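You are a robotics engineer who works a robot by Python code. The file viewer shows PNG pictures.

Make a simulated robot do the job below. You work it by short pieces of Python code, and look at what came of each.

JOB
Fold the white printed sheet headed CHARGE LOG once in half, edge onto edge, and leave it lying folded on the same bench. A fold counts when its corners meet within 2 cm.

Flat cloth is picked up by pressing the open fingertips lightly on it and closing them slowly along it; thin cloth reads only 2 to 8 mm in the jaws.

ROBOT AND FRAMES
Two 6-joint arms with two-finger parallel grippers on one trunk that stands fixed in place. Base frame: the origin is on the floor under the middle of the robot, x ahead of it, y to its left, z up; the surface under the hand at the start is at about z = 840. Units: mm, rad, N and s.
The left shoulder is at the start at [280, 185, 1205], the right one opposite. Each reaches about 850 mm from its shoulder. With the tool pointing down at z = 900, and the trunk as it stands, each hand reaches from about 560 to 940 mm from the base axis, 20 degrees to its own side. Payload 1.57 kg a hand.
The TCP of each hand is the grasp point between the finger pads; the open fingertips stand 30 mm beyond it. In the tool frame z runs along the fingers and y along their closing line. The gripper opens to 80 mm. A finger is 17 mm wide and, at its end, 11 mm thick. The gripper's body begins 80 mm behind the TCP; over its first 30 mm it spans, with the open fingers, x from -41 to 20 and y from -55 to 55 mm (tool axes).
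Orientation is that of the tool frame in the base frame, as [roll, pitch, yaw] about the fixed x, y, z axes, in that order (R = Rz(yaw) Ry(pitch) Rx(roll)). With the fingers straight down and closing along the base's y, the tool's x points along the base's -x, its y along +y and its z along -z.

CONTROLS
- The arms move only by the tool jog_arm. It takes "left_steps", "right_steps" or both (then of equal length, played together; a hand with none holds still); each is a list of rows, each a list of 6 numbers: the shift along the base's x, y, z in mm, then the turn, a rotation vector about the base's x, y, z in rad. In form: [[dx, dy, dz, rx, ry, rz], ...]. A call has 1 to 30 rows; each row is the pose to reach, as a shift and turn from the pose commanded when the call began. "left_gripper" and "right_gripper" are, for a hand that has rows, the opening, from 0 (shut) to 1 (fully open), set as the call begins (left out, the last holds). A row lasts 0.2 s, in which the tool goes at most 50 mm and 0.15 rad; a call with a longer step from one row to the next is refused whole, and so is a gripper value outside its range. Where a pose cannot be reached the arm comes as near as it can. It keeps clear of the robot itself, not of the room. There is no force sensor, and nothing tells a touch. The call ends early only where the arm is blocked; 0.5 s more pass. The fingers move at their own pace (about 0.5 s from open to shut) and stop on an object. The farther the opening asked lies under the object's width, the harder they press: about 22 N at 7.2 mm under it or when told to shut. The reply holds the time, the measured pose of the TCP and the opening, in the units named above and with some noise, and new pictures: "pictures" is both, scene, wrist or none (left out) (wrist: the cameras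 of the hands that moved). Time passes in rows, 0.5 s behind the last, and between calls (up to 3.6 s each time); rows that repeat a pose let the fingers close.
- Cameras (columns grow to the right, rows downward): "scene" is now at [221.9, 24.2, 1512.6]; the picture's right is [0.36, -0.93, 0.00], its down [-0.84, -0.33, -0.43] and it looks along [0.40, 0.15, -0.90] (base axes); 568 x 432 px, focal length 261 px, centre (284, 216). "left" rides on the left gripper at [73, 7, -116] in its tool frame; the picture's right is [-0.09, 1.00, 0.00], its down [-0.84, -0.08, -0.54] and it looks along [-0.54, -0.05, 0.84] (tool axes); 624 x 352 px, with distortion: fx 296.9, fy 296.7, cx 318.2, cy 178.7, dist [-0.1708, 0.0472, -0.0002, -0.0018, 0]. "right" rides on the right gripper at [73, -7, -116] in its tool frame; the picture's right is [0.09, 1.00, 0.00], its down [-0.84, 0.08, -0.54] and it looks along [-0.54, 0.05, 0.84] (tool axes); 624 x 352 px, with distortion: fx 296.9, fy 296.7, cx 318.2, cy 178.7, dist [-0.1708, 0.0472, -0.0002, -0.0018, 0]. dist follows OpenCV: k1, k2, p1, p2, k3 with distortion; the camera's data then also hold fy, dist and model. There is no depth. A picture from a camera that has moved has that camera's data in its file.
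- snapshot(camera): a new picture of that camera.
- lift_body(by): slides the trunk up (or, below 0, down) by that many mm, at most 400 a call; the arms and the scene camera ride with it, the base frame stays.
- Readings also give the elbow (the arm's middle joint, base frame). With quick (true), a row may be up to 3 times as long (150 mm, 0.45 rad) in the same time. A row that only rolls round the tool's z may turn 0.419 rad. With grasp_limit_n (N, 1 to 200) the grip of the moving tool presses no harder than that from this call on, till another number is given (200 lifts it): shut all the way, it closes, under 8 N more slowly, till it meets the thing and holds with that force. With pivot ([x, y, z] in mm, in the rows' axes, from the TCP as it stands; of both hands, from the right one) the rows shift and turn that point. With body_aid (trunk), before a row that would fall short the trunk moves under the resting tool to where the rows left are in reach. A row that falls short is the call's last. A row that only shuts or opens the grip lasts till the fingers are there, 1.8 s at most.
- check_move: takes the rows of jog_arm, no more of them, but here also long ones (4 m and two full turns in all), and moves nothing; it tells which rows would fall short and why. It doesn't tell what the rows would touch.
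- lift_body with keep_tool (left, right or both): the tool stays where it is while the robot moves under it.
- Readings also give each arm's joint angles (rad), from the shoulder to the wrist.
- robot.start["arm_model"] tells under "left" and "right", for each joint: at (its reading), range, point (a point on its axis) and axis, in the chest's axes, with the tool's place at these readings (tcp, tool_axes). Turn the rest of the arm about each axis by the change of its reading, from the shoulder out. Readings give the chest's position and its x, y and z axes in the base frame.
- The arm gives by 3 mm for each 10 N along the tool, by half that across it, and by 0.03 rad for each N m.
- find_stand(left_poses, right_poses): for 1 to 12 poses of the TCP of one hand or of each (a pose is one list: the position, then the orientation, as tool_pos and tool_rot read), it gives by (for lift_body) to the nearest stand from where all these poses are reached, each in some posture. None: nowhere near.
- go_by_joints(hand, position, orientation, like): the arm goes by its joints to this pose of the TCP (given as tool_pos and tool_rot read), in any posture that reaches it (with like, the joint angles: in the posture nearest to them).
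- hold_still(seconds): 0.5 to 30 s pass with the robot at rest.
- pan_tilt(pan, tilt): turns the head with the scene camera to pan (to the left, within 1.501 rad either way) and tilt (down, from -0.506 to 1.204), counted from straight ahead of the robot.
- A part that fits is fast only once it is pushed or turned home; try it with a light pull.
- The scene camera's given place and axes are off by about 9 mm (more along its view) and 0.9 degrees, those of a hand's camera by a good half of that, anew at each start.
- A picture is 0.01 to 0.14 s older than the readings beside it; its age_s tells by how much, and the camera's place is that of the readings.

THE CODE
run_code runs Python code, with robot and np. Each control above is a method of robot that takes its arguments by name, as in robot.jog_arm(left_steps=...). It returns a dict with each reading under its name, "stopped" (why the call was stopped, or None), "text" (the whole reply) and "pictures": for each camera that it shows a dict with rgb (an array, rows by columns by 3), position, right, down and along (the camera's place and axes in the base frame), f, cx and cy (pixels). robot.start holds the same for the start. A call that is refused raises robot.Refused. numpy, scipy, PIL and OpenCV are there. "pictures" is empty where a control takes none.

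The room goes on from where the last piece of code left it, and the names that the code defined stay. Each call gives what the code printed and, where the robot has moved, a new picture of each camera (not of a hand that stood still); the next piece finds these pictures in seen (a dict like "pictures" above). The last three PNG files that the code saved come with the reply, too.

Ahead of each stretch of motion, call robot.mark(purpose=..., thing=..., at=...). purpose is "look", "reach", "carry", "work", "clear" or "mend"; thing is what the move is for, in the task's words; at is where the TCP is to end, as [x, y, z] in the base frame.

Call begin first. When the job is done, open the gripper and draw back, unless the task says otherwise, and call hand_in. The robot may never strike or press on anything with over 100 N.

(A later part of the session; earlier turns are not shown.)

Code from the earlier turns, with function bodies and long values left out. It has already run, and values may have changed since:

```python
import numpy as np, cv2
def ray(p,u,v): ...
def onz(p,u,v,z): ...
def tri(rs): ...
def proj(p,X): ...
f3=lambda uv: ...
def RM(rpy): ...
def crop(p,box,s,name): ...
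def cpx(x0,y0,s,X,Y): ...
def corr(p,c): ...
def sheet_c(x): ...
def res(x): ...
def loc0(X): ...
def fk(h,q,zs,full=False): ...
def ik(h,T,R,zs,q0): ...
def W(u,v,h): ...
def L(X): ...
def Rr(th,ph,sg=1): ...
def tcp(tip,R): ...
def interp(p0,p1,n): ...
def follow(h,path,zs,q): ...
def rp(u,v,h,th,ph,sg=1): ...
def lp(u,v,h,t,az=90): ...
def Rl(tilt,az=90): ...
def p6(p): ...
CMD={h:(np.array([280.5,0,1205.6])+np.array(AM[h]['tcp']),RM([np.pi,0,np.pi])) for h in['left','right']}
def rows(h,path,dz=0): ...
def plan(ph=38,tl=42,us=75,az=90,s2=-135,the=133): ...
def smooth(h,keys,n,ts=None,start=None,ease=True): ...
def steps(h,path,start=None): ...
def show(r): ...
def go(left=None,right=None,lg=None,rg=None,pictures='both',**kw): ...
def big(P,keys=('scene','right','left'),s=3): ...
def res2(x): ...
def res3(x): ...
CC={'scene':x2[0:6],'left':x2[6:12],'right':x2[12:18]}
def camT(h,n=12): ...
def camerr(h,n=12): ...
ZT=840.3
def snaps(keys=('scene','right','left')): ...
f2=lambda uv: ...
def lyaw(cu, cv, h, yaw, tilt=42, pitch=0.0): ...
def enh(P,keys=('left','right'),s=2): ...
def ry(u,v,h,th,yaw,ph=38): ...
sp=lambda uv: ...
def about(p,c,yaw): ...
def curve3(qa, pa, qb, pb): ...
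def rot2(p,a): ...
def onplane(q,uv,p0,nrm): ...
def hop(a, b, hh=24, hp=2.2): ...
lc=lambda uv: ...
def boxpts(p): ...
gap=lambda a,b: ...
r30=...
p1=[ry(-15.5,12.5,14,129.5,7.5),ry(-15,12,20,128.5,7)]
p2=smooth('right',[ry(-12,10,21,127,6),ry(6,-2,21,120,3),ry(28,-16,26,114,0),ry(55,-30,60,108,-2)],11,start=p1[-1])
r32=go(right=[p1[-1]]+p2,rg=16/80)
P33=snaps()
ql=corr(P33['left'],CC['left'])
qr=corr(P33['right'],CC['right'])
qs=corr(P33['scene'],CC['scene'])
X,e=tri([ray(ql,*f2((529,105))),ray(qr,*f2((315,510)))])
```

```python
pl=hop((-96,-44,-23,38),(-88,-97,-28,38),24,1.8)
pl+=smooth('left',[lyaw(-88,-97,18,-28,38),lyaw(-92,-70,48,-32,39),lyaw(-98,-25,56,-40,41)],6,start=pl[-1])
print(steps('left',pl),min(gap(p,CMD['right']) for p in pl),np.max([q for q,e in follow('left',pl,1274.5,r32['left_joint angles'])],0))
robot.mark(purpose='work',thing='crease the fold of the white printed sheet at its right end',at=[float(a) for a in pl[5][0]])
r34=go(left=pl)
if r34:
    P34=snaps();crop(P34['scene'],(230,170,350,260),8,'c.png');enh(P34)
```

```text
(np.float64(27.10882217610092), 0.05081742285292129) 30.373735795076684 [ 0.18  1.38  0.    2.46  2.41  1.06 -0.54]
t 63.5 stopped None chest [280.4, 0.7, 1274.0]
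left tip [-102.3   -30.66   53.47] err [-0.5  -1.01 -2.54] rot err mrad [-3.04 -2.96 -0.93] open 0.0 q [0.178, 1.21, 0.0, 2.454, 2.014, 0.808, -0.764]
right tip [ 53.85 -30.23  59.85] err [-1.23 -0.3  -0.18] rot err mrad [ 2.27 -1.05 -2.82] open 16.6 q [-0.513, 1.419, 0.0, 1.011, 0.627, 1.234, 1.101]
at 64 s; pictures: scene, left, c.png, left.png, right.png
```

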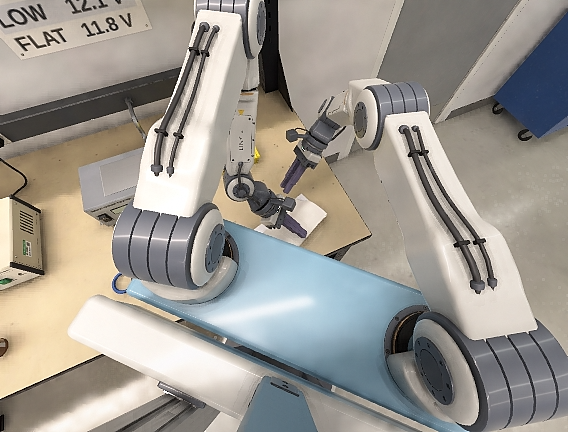

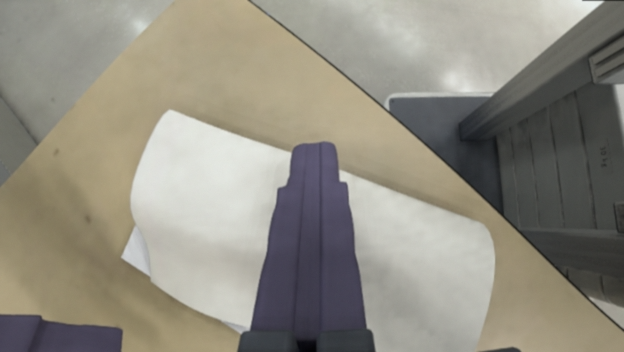

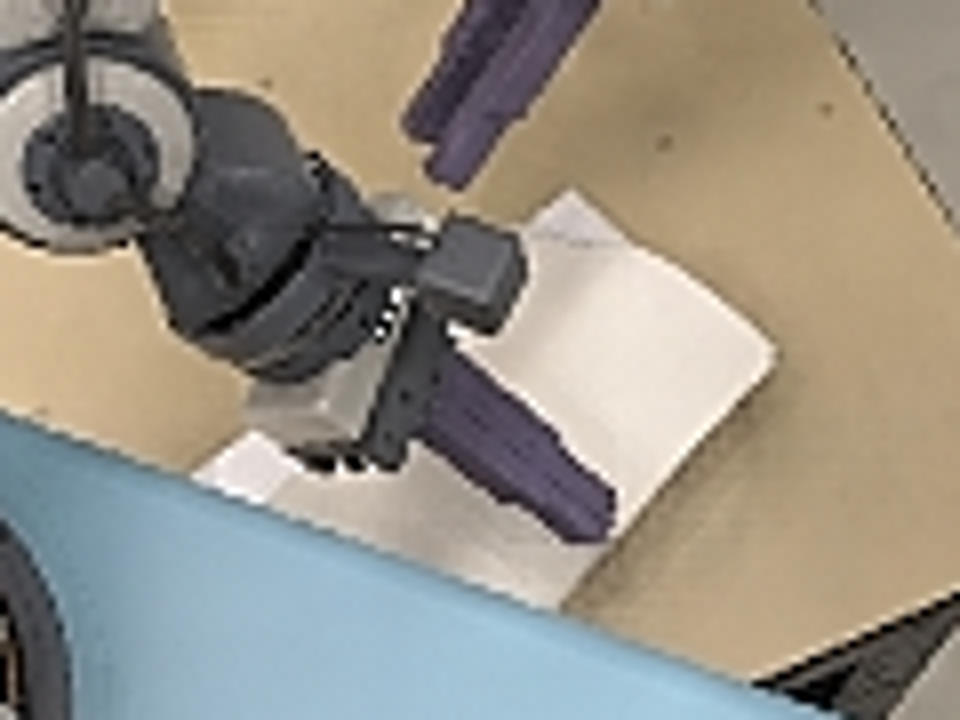

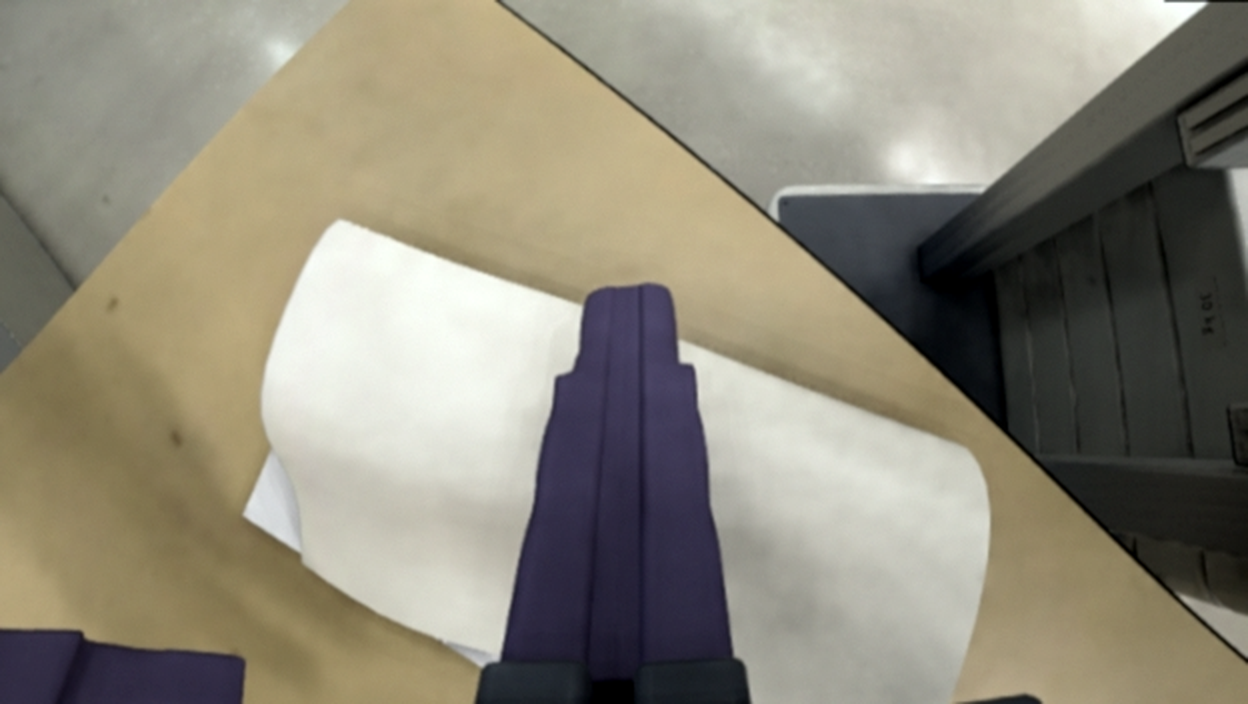

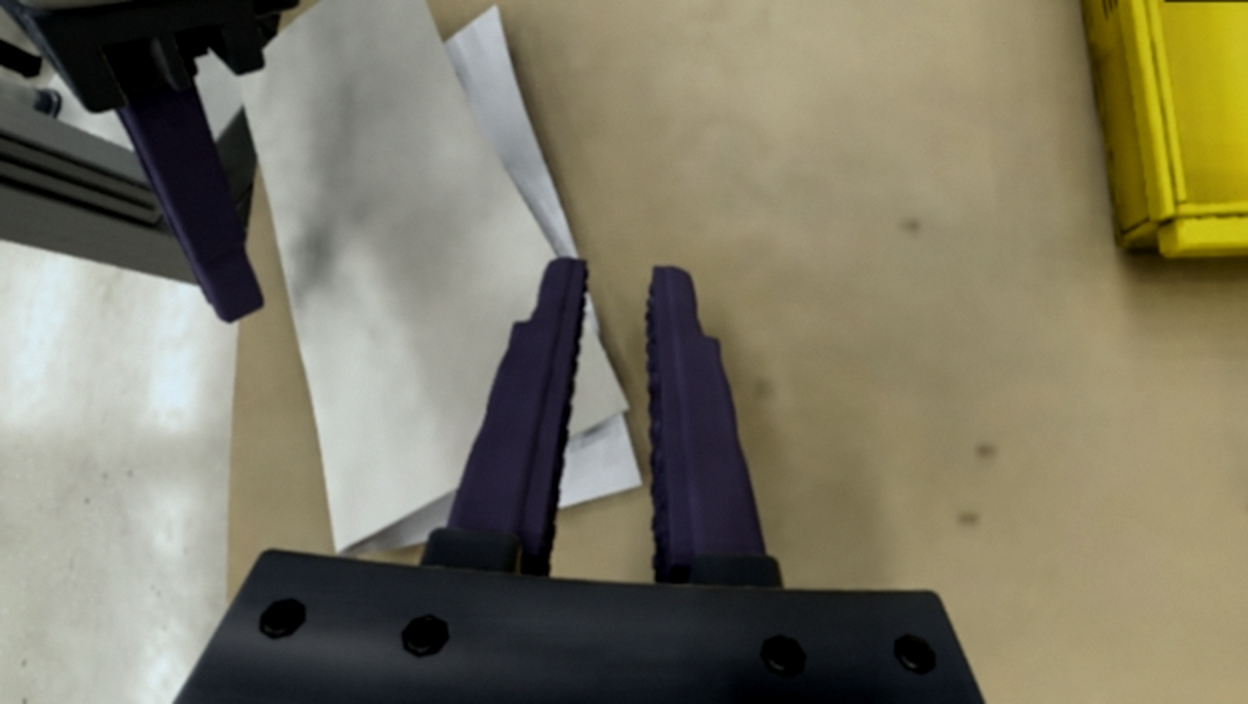

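```python
P35=snaps()
ql=corr(P35['left'],CC['left']);qr=corr(P35['right'],CC['right']);qs=corr(P35['scene'],CC['scene'])
print(np.abs(P35['right']['rgb'].astype(int)-P34['right']['rgb']).mean())
for n,a_,b_ in [('C',(303,563),(629,408)),('B',(243,515),(642,485)),('foldR',(337,219),(337,552))]:
    X,e=tri([ray(ql,*f2(a_)),ray(qr,*f2(b_))]);print(n,L(X),e)
for n,uv in [('A',(497,5)),('top edge',(427,3)),('top edge',(555,255))]: print(n,[L(onz(qr,*f2(uv),ZT+h)) for h in(0,5,10,20)])
for uv in [(337,219),(580,302),(682,340),(965,447),(990,520),(953,700),(262,400)]: print('fold',[L(onz(ql,*f2(uv),ZT+h)) for h in(2,15,30,45)])
for uv in [(241,85),(265,190),(290,295),(315,420)]: print('fold R',uv,[L(onz(qr,*f2(uv),ZT+h)) for h in(10,20,30,40)])
crop(P35['scene'],(235,185,335,255),12,'c.png');enh(P35,s=3)
```

```text
2.8848217754467753
C [ 41.98 -63.67   0.74] [1.8, 1.8]
B [ 48.64 -92.56   2.98] [1.2, 1.2]
foldR [ -59.69 -124.55   36.76] [0.4, 0.4]
A [array([-31.86, 121.14,   0.  ]), array([-28.83, 116.8 ,   5.  ]), array([-25.79, 112.45,  10.  ]), array([-19.73, 103.76,  20.  ])]
top edge [array([-72.19, 130.89,   0.  ]), array([-68.24, 126.32,   5.  ]), array([-64.28, 121.75,  10.  ]), array([-56.37, 112.61,  20.  ])]
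top edge [array([ 7.26, -4.49,  0.  ]), array([ 9.4 , -5.96,  5.  ]), array([11.53, -7.43, 10.  ]), array([ 15.81, -10.36,  20.  ])]
fold [array([ -53.41, -150.58,    2.  ]), array([ -55.73, -140.68,   15.  ]), array([ -58.4 , -129.24,   30.  ]), array([ -61.07, -117.81,   45.  ])]
fold [array([-97.35, -57.24,   2.  ]), array([-96.8, -53.4,  15. ]), array([-96.18, -48.98,  30.  ]), array([-95.55, -44.56,  45.  ])]
fold [array([-112.78,  -22.58,    2.  ]), array([-111.23,  -21.  ,   15.  ]), array([-109.45,  -19.19,   30.  ]), array([-107.66,  -17.37,   45.  ])]
fold [array([-155.04,   71.77,    2.  ]), array([-150.74,   67.2 ,   15.  ]), array([-145.78,   61.93,   30.  ]), array([-140.82,   56.66,   45.  ])]
fold [array([-143.42,   95.29,    2.  ]), array([-139.87,   89.19,   15.  ]), array([-135.79,   82.15,   30.  ]), array([-131.7 ,   75.11,   45.  ])]
fold [array([-91.62, 129.11,   2.  ]), array([-91.44, 120.81,  15.  ]), array([-91.25, 111.23,  30.  ]), array([-91.05, 101.65,  45.  ])]
fold [array([  14.7 , -118.78,    2.  ]), array([   7.95, -110.94,   15.  ]), array([   0.16, -101.9 ,   30.  ]), array([ -7.63, -92.86,  45.  ])]
fold R (241, 85) [array([-181.16,   98.27,   10.  ]), array([-167.63,   90.26,   20.  ]), array([-154.11,   82.25,   30.  ]), array([-140.58,   74.24,   40.  ])]
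fold R (265, 190) [array([-148.87,   34.32,   10.  ]), array([-136.89,   29.38,   20.  ]), array([-124.92,   24.44,   30.  ]), array([-112.94,   19.5 ,   40.  ])]
fold R (290, 295) [array([-122.37,  -20.04,   10.  ]), array([-111.67,  -22.37,   20.  ]), array([-100.97,  -24.7 ,   30.  ]), array([-90.27, -27.03,  40.  ])]
fold R (315, 420) [array([-100.05,  -77.01,   10.  ]), array([-90.42, -76.6 ,  20.  ]), array([-80.79, -76.2 ,  30.  ]), array([-71.16, -75.79,  40.  ])]
at 64 s; pictures: c.png, left.png, right.png
```

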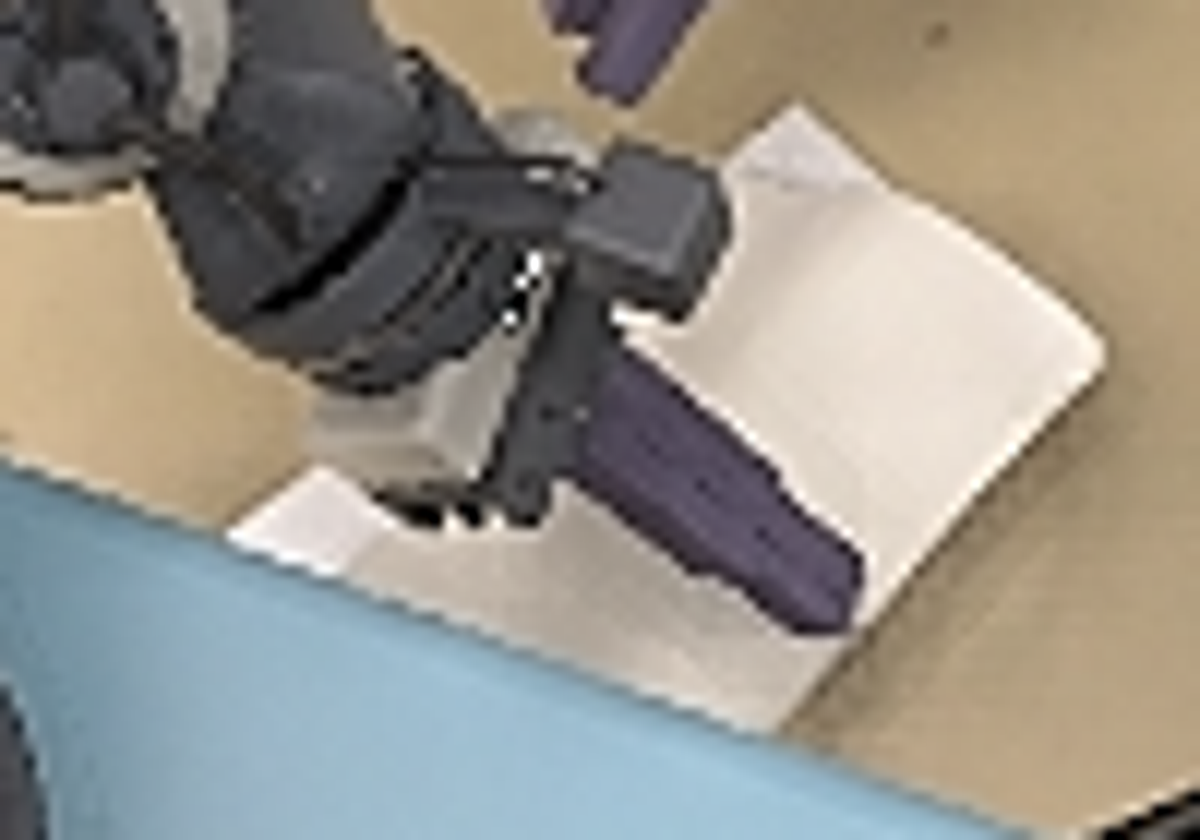

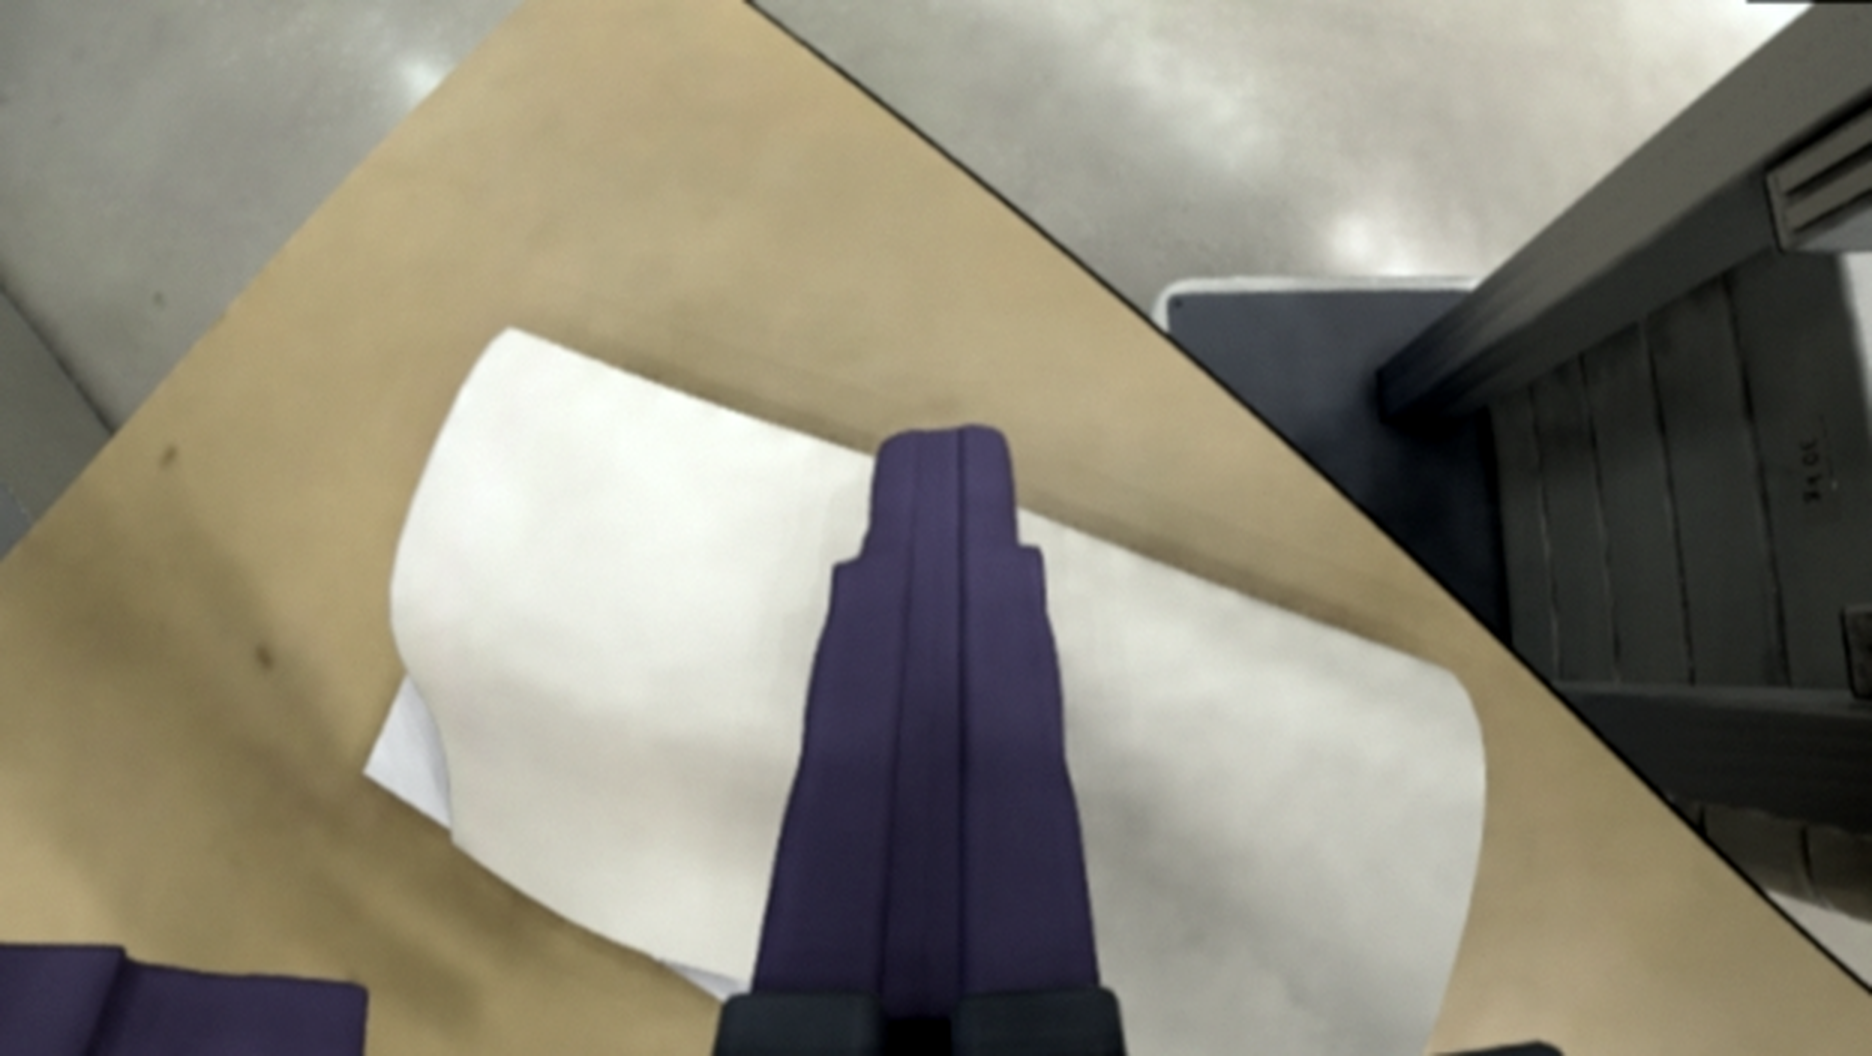

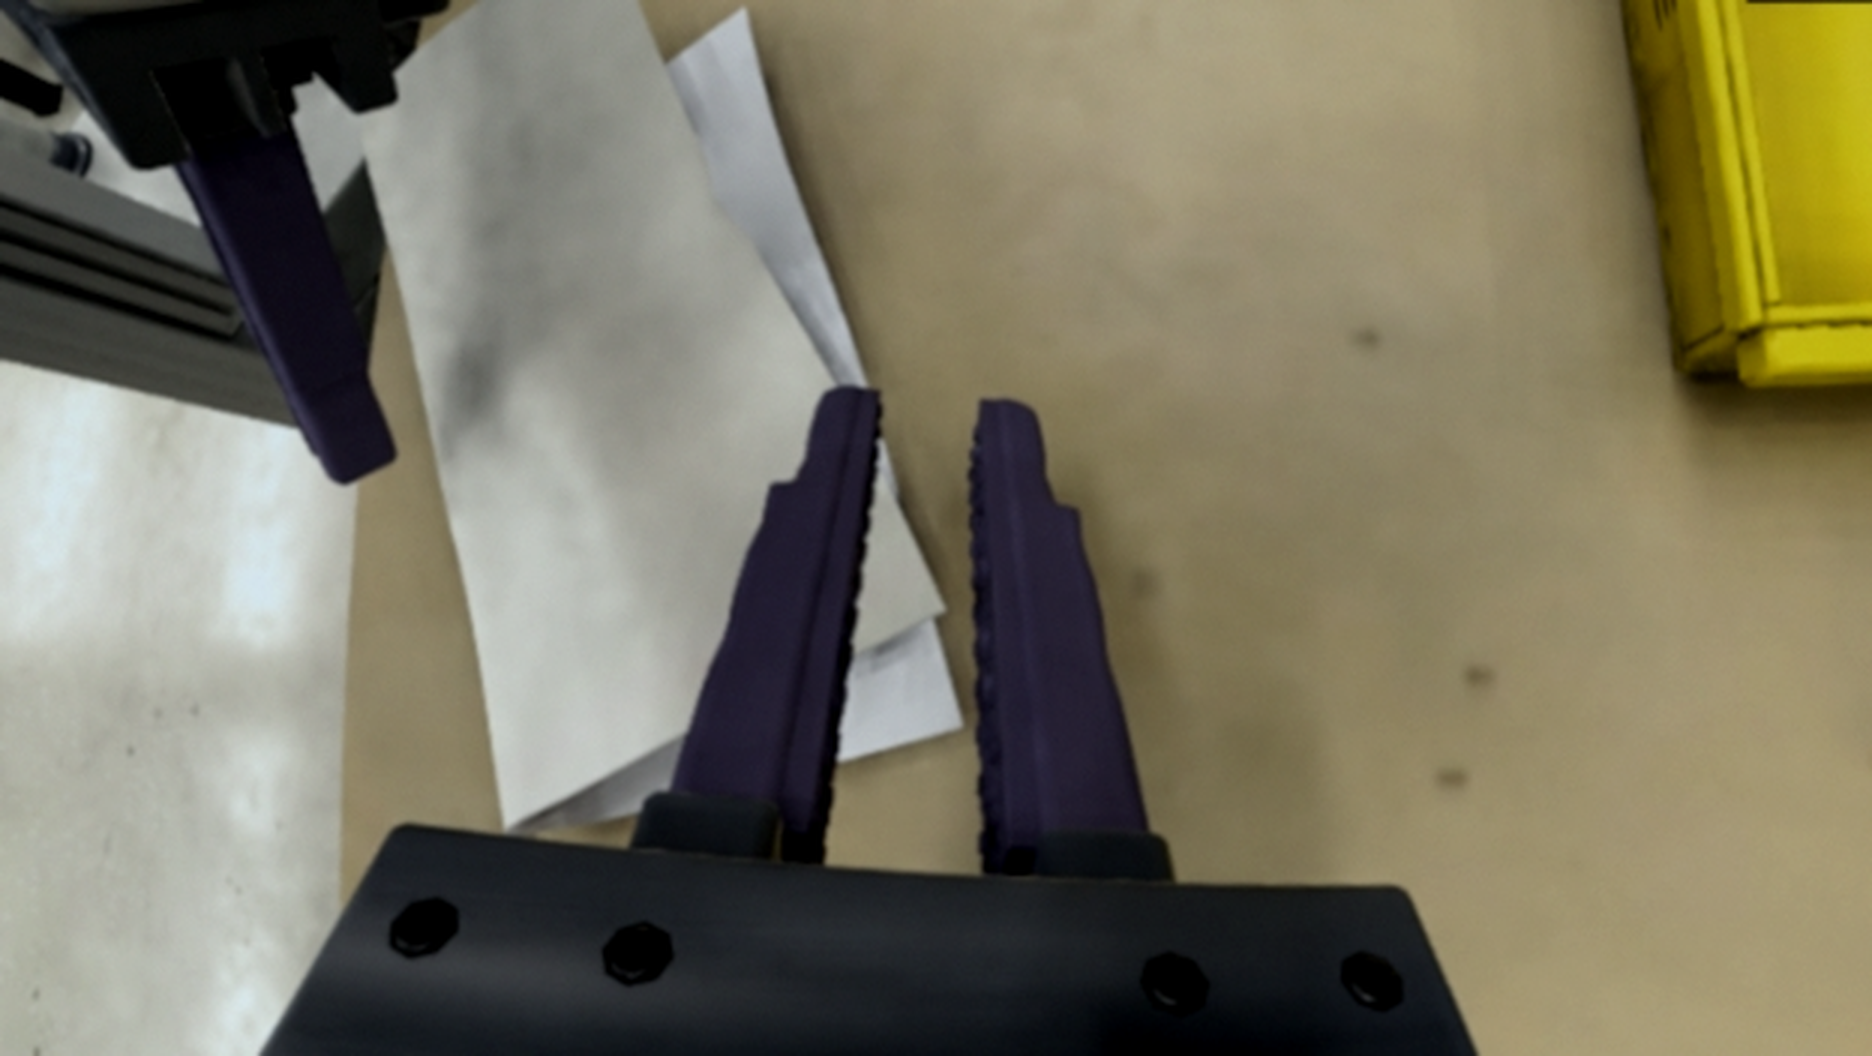

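```python
for X,e in curve3(qr,[f3(p) for p in[(510,826),(560,797),(620,767),(680,740),(857,650),(900,630),(945,610)]],ql,[f3(p) for p in[(510,328),(470,370),(425,460),(398,540),(390,600),(405,665),(435,720),(448,780),(453,843)]]): print('top right edge',X,e)
s12=lambda uv:cpx(235,185,12,*uv)
for X,e in curve3(ql,[f3(p) for p in[(510,328),(470,370),(425,460),(398,540),(390,600),(405,665),(435,720)]],qs,[s12(p) for p in[(1105,355),(1080,320),(1010,270),(940,220),(885,195),(820,188),(735,180)]]): print('top right edge (scene)',X,e)
for X,e in curve3(ql,[f3(p) for p in[(520,332),(680,390),(870,457),(1025,510),(1250,595),(1445,668)]],qr,[f3(p) for p in[(505,828),(478,640),(440,470),(405,310),(365,150),(355,110)]]): print('fold silhouette',X,e)
for n,a_,b_ in [('A',(745,8),(228,538)),('B',(963,727),(797,103))]:
    X,e=tri([ray(qr,*f3(a_)),ray(qs,*s12(b_))]);print(n,L(X),e)
for uv in [(640,3),(668,65),(715,200),(770,275),(835,383),(905,520),(945,610)]: print('top edge',[L(onz(qr,*f3(uv),ZT+h)) for h in(3,10)])
for uv in [(745,8),(775,130),(820,250),(865,383),(895,490),(935,620),(963,727),(668,65)]: print('bottom edge',[L(onz(qr,*f3(uv),ZT+h)) for h in(1,8)])
```

```text
top right edge [ -60.11 -124.67   35.13] 0.0
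top right edge [ -37.91 -113.17   43.87] 0.1
top right edge [ -20.68 -104.02   44.92] 0.0
top right edge [ -7.3  -97.    41.77] 0.1
top right edge [ 22.97 -75.66  12.61] 0.1
top right edge [ 31.71 -70.28   6.13] 0.0
top right edge [ 41.5  -64.71   0.11] 0.0
top right edge (scene) [ -59.79 -126.17   33.15] 0.0
top right edge (scene) [ -48.93 -120.44   40.3 ] 0.1
top right edge (scene) [ -32.71 -106.33   49.79] 0.0
top right edge (scene) [-17.88 -98.99  48.76] 0.0
top right edge (scene) [ -8.27 -92.1   47.2 ] 0.0
top right edge (scene) [  3.96 -86.11  35.62] 0.0
top right edge (scene) [ 22.06 -85.24   7.49] 0.0
fold silhouette [ -61.4  -121.37   36.31] 0.1
fold silhouette [-77.3  -88.81  28.44] 0.1
fold silhouette [-95.86 -50.2   24.26] 0.1
fold silhouette [-110.65  -19.95   22.59] 0.1
fold silhouette [-129.99   24.34   24.14] 0.1
fold silhouette [-146.4    62.11   27.93] 0.2
A [-19.2   97.12  24.01] [3.3, 3.3]
B [ 48.82 -92.55   5.1 ] [0.7, 0.7]
top edge [array([-70.23, 128.93,   3.  ]), array([-64.68, 122.51,  10.  ])]
top edge [array([-55.72, 102.29,   3.  ]), array([-50.64,  96.73,  10.  ])]
top edge [array([-32.98,  52.29,   3.  ]), array([-28.64,  48.36,  10.  ])]
top edge [array([-12.72,  26.91,   3.  ]), array([-9.04, 23.81, 10.  ])]
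top edge [array([ 9.2 , -5.46,  3.  ]), array([12.17, -7.52, 10.  ])]
top edge [array([ 30.7 , -42.24,   3.  ]), array([ 32.97, -43.1 ,  10.  ])]
top edge [array([ 42.26, -64.79,   3.  ]), array([ 44.16, -64.92,  10.  ])]
bottom edge [array([-31.51, 120.23,   1.  ]), array([-27.26, 114.15,   8.  ])]
bottom edge [array([-16.47,  74.21,   1.  ]), array([-12.71,  69.61,   8.  ])]
bottom edge [array([ 1.14, 34.1 ,  1.  ]), array([ 4.34, 30.79,  8.  ])]
bottom edge [array([16.99, -5.19,  1.  ]), array([19.68, -7.23,  8.  ])]
bottom edge [array([ 26.94, -34.17,   1.  ]), array([ 29.31, -35.28,   8.  ])]
bottom edge [array([ 39.22, -67.38,   1.  ]), array([ 41.19, -67.41,   8.  ])]
bottom edge [array([ 47.62, -93.75,   1.  ]), array([ 49.32, -92.94,   8.  ])]
bottom edge [array([-57.18, 103.88,   1.  ]), array([-52.1 ,  98.32,   8.  ])]
at 64 s; pictures: none, as the robot has not moved
```

```python
app=smooth('left',[lyaw(-92,-20,66,-48,41),lyaw(-76,-9,66,-60,40),lyaw(-72.5,-7,52,-61,40)],7)
dn=[lyaw(-72.5,-7,45,-61,40),lyaw(-72,-9,38,-62.5,40),lyaw(-71,-13,31,-65,40),lyaw(-70,-17,24,-67.5,40),lyaw(-69.3,-20,18,-69.5,40),lyaw(-69,-20.5,13,-70,40)]
pl=app+dn
qs_=np.array([q for q,e in follow('left',pl,1274.5,r34['left_joint angles'])])
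print(steps('left',pl),min(gap(p,CMD['right']) for p in pl),qs_.max(0),qs_.min(0))
robot.mark(purpose='mend',thing='top half of the white printed sheet: lay it square on the lower half again',at=[float(a) for a in pl[-1][0]])
if min(gap(p,CMD['right']) for p in pl)>18:
  r36=go(left=pl,lg=70/80)
  if r36:
    P36=snaps();crop(P36['scene'],(230,170,350,260),8,'c.png');enh(P36)
```

```text
(np.float64(12.672228142740513), 0.08435043489640635) 4.862338130541802 [ 0.21  1.26  0.    2.45  1.94  0.77 -0.28] [ 0.13  1.1   0.    2.07  1.19  0.6  -0.73]
at 64 s; pictures: none, as the robot has not moved
```

```python
for tgt in [ry(85,-60,95,105,-2),ry(100,-75,100,105,-2),ry(90,-95,90,108,-2)]:
    prr=smooth('right',[tgt],6);prr+=[prr[-1]]*(len(pl)-6)
    print([round(gap(a,b)) for a,b in zip(pl,prr)],robot.check_move(left_steps=rows('left',pl),right_steps=rows('right',prr))['text'])
    T,R=tgt;cam=dict(P35['right']);R0=CMD['right'][1];dR=R@R0.T
    for k in('right','down','along'): cam[k]=dR@np.array(cam[k])
    cam['position']=T+dR@(np.array(cam['position'])-CMD['right'][0])
    print(proj(corr(cam,CC['right']),[W(48,-92,0),W(-26,112,5),W(-80,-138,20),W(-150,65,20)]).round())
```

```text
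[65, 65, 63, 60, 58, 58, 54, 54, 50, 41, 31, 25, 25] every row is in reach
[[294. 200.]
 [236.   4.]
 [157. 242.]
 [127.  51.]]
[67, 70, 71, 72, 75, 77, 75, 75, 70, 60, 51, 46, 44] every row is in reach
[[280. 183.]
 [228.  -2.]
 [149. 224.]
 [123.  43.]]
[68, 73, 78, 82, 86, 90, 87, 87, 82, 75, 66, 59, 58] every row is in reach
[[294. 160.]
 [240. -21.]
 [161. 205.]
 [137.  27.]]
at 64 s; pictures: scene
```

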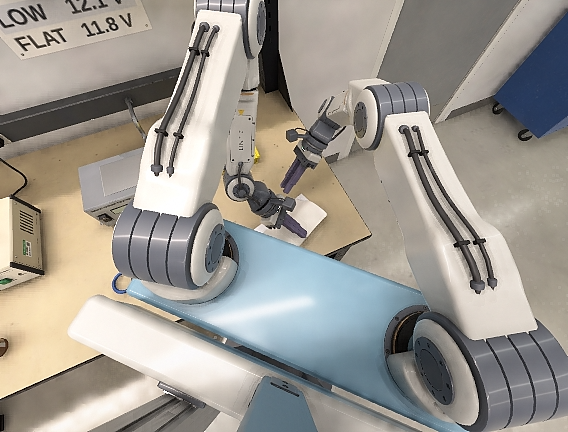

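```python
def boxpts(p):
    T,R=p;g=[[x_,y_,z_] for x_ in np.linspace(-41,20,5) for y_ in np.linspace(-55,55,9) for z_ in(-80,-110,-145)]
    g+=[[x_,y_,z_] for x_ in(-9,9) for y_ in(-55,-18,18,55) for z_ in np.linspace(-80,30,12)]
    g+=[[73+x_,y_,-125+z_] for x_ in(-25,25) for y_ in(-28,28) for z_ in(-25,25)]
    return T+np.array(g)@R.T
tgt=ry(105,-100,95,107,-2,38)
prr=smooth('right',[tgt],6);prr+=[prr[-1]]*(len(pl)-6)
gs=[round(gap(a,b)) for a,b in zip(pl,prr)];print(gs,steps('right',prr))
robot.mark(purpose='mend',thing='top half of the white printed sheet: lay it square on the lower half again',at=[float(a) for a in pl[-1][0]])
if min(gs)>18:
  r36=go(pl,prr,lg=70/80,rg=1)
  if r36:
    P36=snaps();crop(P36['scene'],(230,170,350,260),8,'c.png');enh(P36)
```

```text
[41, 48, 57, 66, 76, 83, 80, 80, 76, 70, 62, 55, 54] (np.float64(18.882582336283825), 0.0035553003281366003)
NOT RUN right hand would fall short: row 6, 7, 8, 9, 10, 11, 12, 13 (row 6: the arm is stretched; short by 10.0 mm and 0.0 rad; the last pose is in reach with the trunk moved by -50.0 mm; with body_aid the robot looks for a place from which the rows are in reach)
at 64 s; pictures: scene
```

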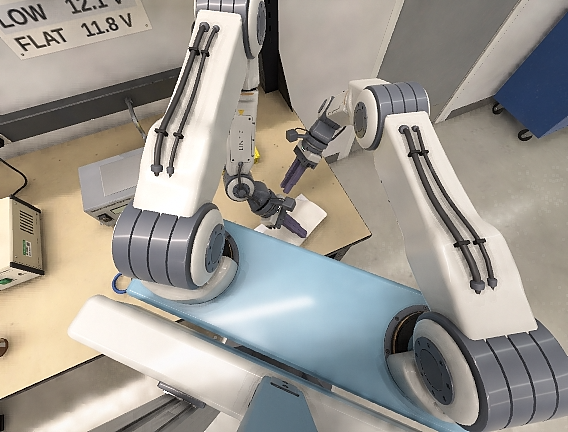

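```python
tgt=ry(90,-100,92,105,-2,38)
prr=smooth('right',[tgt],6);prr+=[prr[-1]]*(len(pl)-6)
gs=[round(gap(a,b)) for a,b in zip(pl,prr)];print(gs,steps('right',prr))
robot.mark(purpose='mend',thing='top half of the white printed sheet: lay it square on the lower half again',at=[float(a) for a in pl[-1][0]])
if min(gs)>18:
  r36=go(pl,prr,lg=70/80,rg=1)
  if r36:
    P36=snaps();crop(P36['scene'],(230,170,350,260),8,'c.png');enh(P36)
```

```text
[39, 44, 51, 59, 67, 74, 73, 73, 69, 62, 56, 52, 50] (np.float64(17.145285359353842), 0.01066590098440978)
t 67.0 stopped None chest [280.4, 0.8, 1274.0]
left tip [-74.61 -21.43  12.13] err [ 0.11  1.28 -0.98] rot err mrad [-3.87  4.83  3.67] open 69.6 q [0.14, 1.267, 0.0, 2.068, 1.192, 0.611, -0.283]
right tip [ 89.72 -99.17  91.11] err [-0.23  0.8  -0.93] rot err mrad [ 1.04  3.74 -2.03] open 79.5 q [-0.41, 1.508, 0.0, 0.661, 0.557, 1.461, 1.152]
at 67 s; pictures: scene, right, left, c.png, left.png, right.png
```

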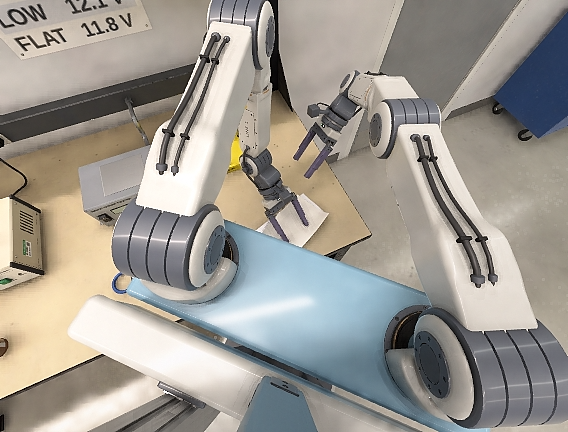

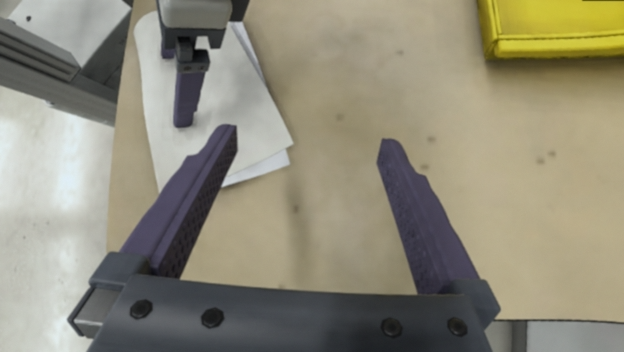

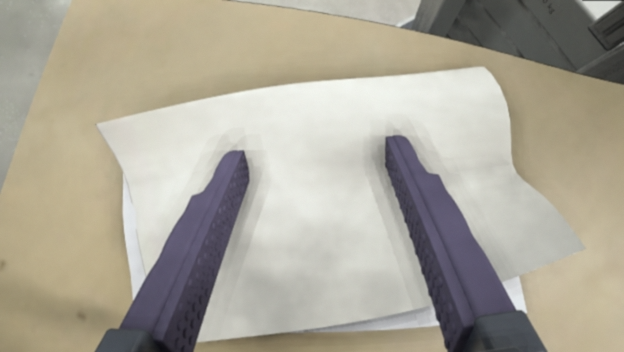

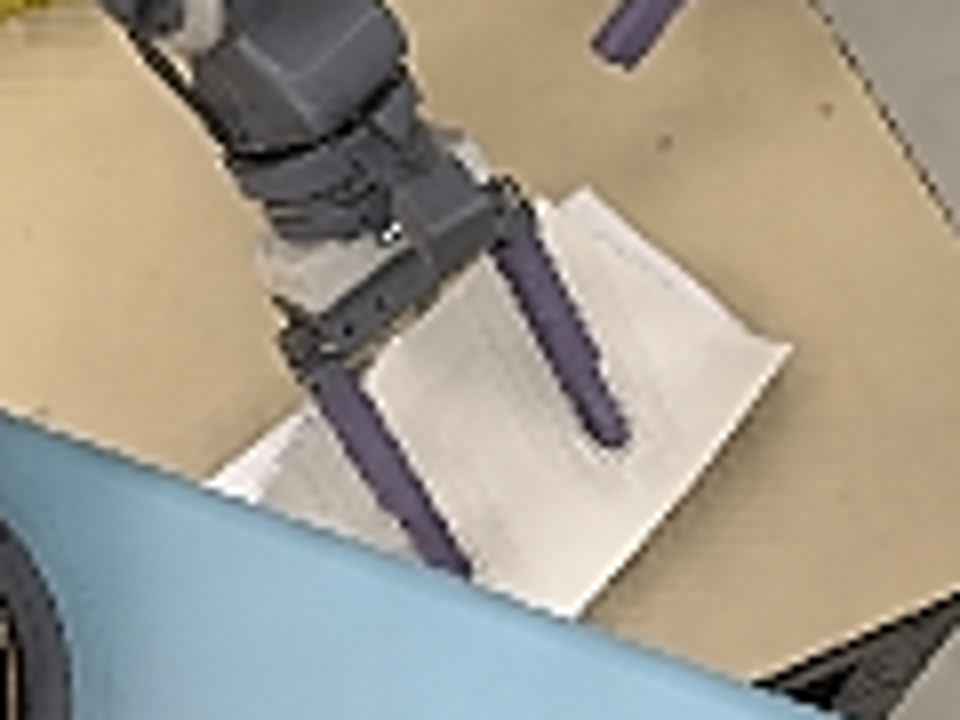

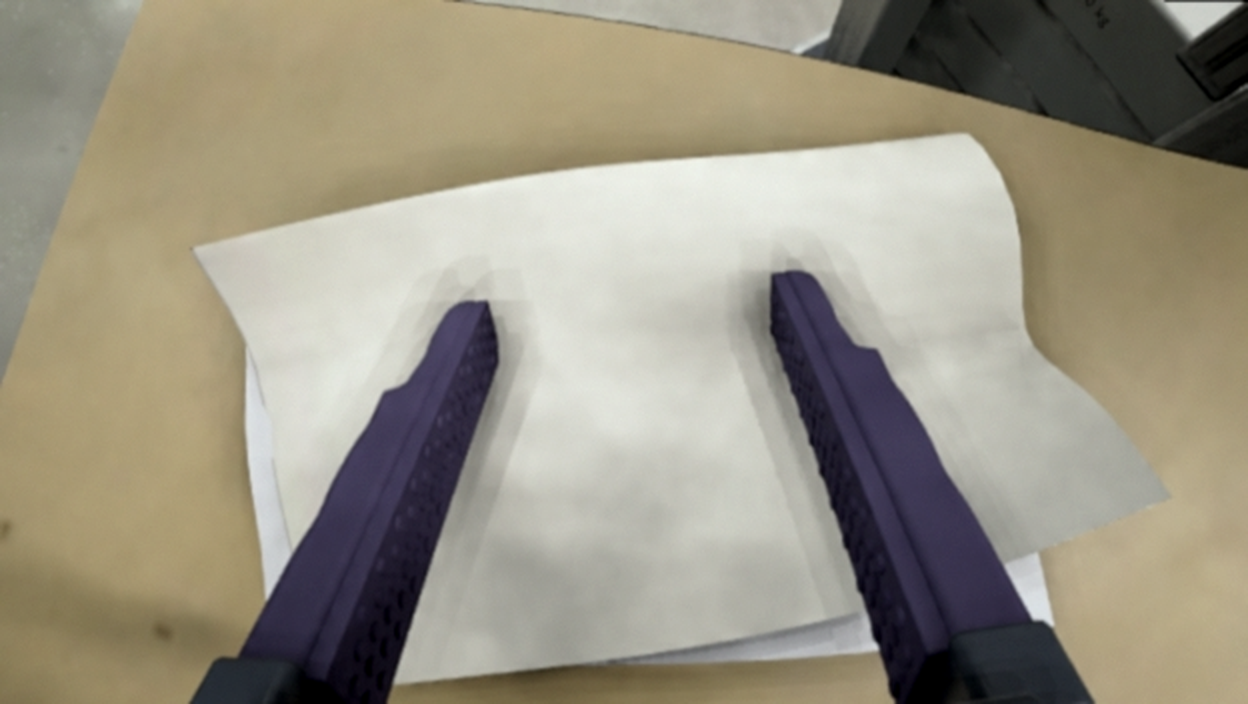

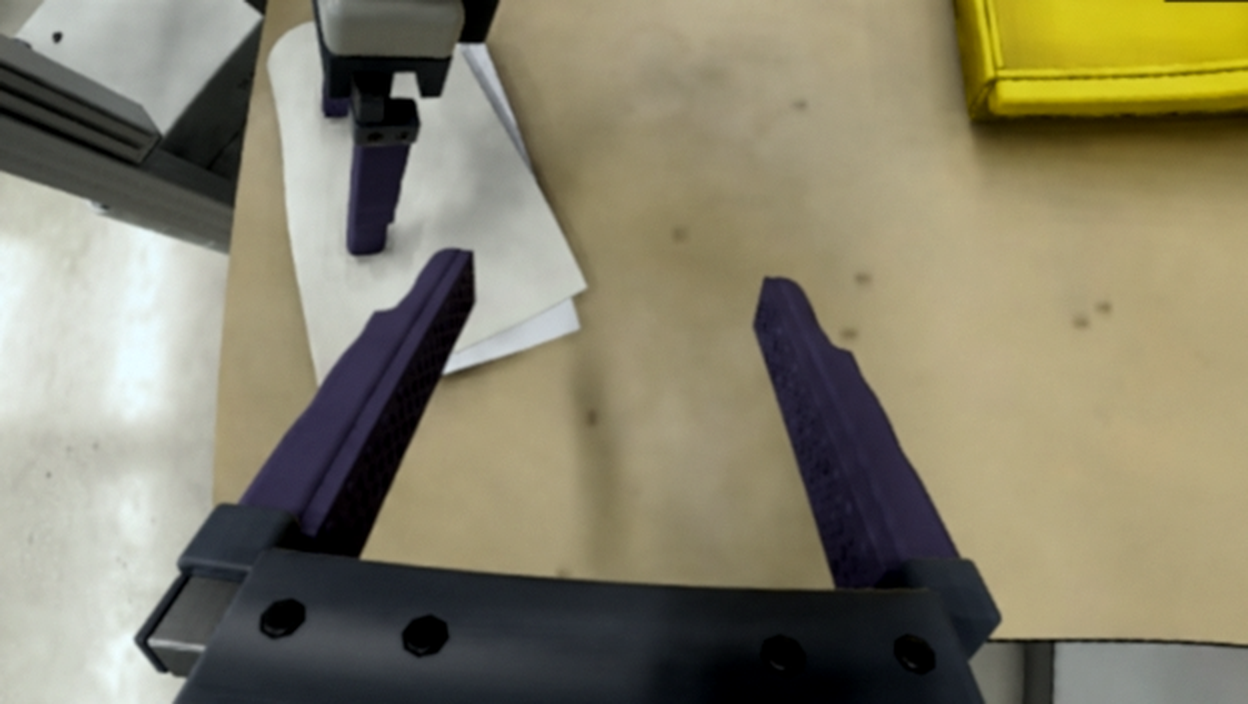

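```python
P37=snaps()
ql=corr(P37['left'],CC['left']);qr=corr(P37['right'],CC['right']);qs=corr(P37['scene'],CC['scene'])
for n,a_,b_ in [('C',(588,288),(545,197)),('B',(580,328),(588,186))]:
    X,e=tri([ray(qr,*f2(a_)),ray(qs,*sp(b_))]);print(n,L(X),e,L(onz(qr,*f2(a_),ZT+2)))
X,e=tri([ray(ql,*f2((193,248))),ray(qs,*sp((793,345)))]);print('foldR',L(X),e)
X,e=tri([ray(ql,*f2((970,135))),ray(qr,*f2((270,60)))]);print('foldL',L(X),e)
for n,l in [('top edge',[(396,685),(600,662),(750,637),(858,612),(1005,562),(1171,497)]),('bot edge',[(650,663),(872,653)]),('bot left',[(1040,553),(1054,625)]),('bot right',[(246,350),(248,470),(266,597)]),('top right',[(250,350),(273,460),(292,550)]),('fold',[(193,248),(400,200),(600,166),(800,150),(970,135)]),('top left',[(1018,230),(1027,335),(1100,405)])]:
    for uv in l: print(n,uv,[L(onz(ql,*f2(uv),ZT+h)) for h in(2,15,30)])
for n,l in [('top edge R',[(462,48),(525,165),(588,288)]),('bot edge R',[(487,45),(530,160),(572,298),(580,328)]),('bot right R',[(443,376),(520,350)])]:
    for uv in l: print(n,uv,[L(onz(qr,*f2(uv),ZT+h)) for h in(2,15)])
crop(P37['scene'],(235,185,335,255),12,'c.png');enh(P37,('left',),3);crop(P37['right'],(110,0,330,210),6,'a.png')
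```

```text
C [ 50.94 -80.66   2.24] [0.6, 0.6] [ 51.19 -80.08   2.  ]
B [ 48.55 -98.81   3.28] [0.5, 0.5] [ 48.42 -98.15   2.  ]
foldR [ -59.02 -134.3    33.54] [0.2, 0.2]
foldL [-146.64   56.07   11.96] [1.2, 1.2]
top edge (396, 685) [array([ 42.22, -58.15,   2.  ]), array([ 34.73, -53.5 ,  15.  ]), array([ 26.08, -48.13,  30.  ])]
top edge (600, 662) [array([16.41, -5.3 ,  2.  ]), array([11.03, -4.99, 15.  ]), array([ 4.83, -4.63, 30.  ])]
top edge (750, 637) [array([-1.42, 30.8 ,  2.  ]), array([-5.33, 28.15, 15.  ]), array([-9.84, 25.09, 30.  ])]
top edge (858, 612) [array([-15.07,  56.71,   2.  ]), array([-17.86,  51.93,  15.  ]), array([-21.07,  46.41,  30.  ])]
top edge (1005, 562) [array([-37.41,  93.18,   2.  ]), array([-38.37,  85.4 ,  15.  ]), array([-39.47,  76.43,  30.  ])]
top edge (1171, 497) [array([-66.28, 138.55,   2.  ]), array([-64.86, 127.05,  15.  ]), array([-63.22, 113.78,  30.  ])]
bot edge (650, 663) [array([12.68,  7.48,  2.  ]), array([ 7.61,  6.74, 15.  ]), array([ 1.77,  5.89, 30.  ])]
bot edge (872, 653) [array([-5.34, 63.57,  2.  ]), array([-8.93, 58.22, 15.  ]), array([-13.07,  52.06,  30.  ])]
bot left (1040, 553) [array([-42.06, 102.67,   2.  ]), array([-42.64,  94.11,  15.  ]), array([-43.29,  84.24,  30.  ])]
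bot left (1054, 625) [array([-24.01, 112.02,   2.  ]), array([-26.06, 102.7 ,  15.  ]), array([-28.43,  91.94,  30.  ])]
bot right (246, 350) [array([ -35.48, -134.44,    2.  ]), array([ -36.6 , -123.52,   15.  ]), array([ -37.88, -110.92,   30.  ])]
bot right (248, 470) [array([  -1.39, -121.43,    2.  ]), array([  -5.3 , -111.58,   15.  ]), array([  -9.81, -100.21,   30.  ])]
bot right (266, 597) [array([  32.57, -104.38,    2.  ]), array([ 25.87, -95.93,  15.  ]), array([ 18.14, -86.18,  30.  ])]
top right (250, 350) [array([ -35.87, -133.01,    2.  ]), array([ -36.95, -122.21,   15.  ]), array([ -38.2 , -109.74,   30.  ])]
top right (273, 460) [array([  -6.94, -113.89,    2.  ]), array([ -10.4 , -104.66,   15.  ]), array([-14.39, -94.01,  30.  ])]
top right (292, 550) [array([ 16.14, -99.82,   2.  ]), array([ 10.79, -91.74,  15.  ]), array([  4.61, -82.42,  30.  ])]
fold (193, 248) [array([ -61.37, -167.54,    2.  ]), array([ -60.35, -153.9 ,   15.  ]), array([ -59.18, -138.17,   30.  ])]
fold (400, 200) [array([-91.85, -99.44,   2.  ]), array([-88.34, -91.39,  15.  ]), array([-84.28, -82.11,  30.  ])]
fold (600, 166) [array([-115.36,  -43.3 ,    2.  ]), array([-109.91,  -39.87,   15.  ]), array([-103.62,  -35.91,   30.  ])]
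fold (800, 150) [array([-134.59,   10.92,    2.  ]), array([-127.56,    9.9 ,   15.  ]), array([-119.45,    8.72,   30.  ])]
fold (970, 135) [array([-154.14,   59.09,    2.  ]), array([-145.51,   54.11,   15.  ]), array([-135.55,   48.37,   30.  ])]
top left (1018, 230) [array([-128.99,   77.81,    2.  ]), array([-122.42,   71.3 ,   15.  ]), array([-114.84,   63.78,   30.  ])]
top left (1027, 335) [array([-99.47,  85.56,   2.  ]), array([-95.32,  78.41,  15.  ]), array([-90.54,  70.16,  30.  ])]
top left (1100, 405) [array([-86.04, 111.45,   2.  ]), array([-83.  , 102.17,  15.  ]), array([-79.49,  91.47,  30.  ])]
top edge R (462, 48) [array([-25.01,  50.32,   2.  ]), array([-17.08,  40.6 ,  15.  ])]
top edge R (525, 165) [array([ 16.56, -19.45,   2.  ]), array([ 22.31, -25.53,  15.  ])]
top edge R (588, 288) [array([ 51.19, -80.08,   2.  ]), array([ 55.13, -83.  ,  15.  ])]
bot edge R (487, 45) [array([-10.59,  50.  ,   2.  ]), array([-3.42, 40.3 , 15.  ])]
bot edge R (530, 160) [array([ 18.93, -17.05,   2.  ]), array([ 24.56, -23.25,  15.  ])]
bot edge R (572, 298) [array([ 43.97, -84.59,   2.  ]), array([ 48.29, -87.27,  15.  ])]
bot edge R (580, 328) [array([ 48.42, -98.15,   2.  ]), array([  52.51, -100.12,   15.  ])]
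bot right R (443, 376) [array([ -17.8 , -121.23,    2.  ]), array([ -10.25, -122.  ,   15.  ])]
bot right R (520, 350) [array([  20.52, -108.38,    2.  ]), array([  26.07, -109.82,   15.  ])]
at 67 s; pictures: c.png, left.png, a.png
```

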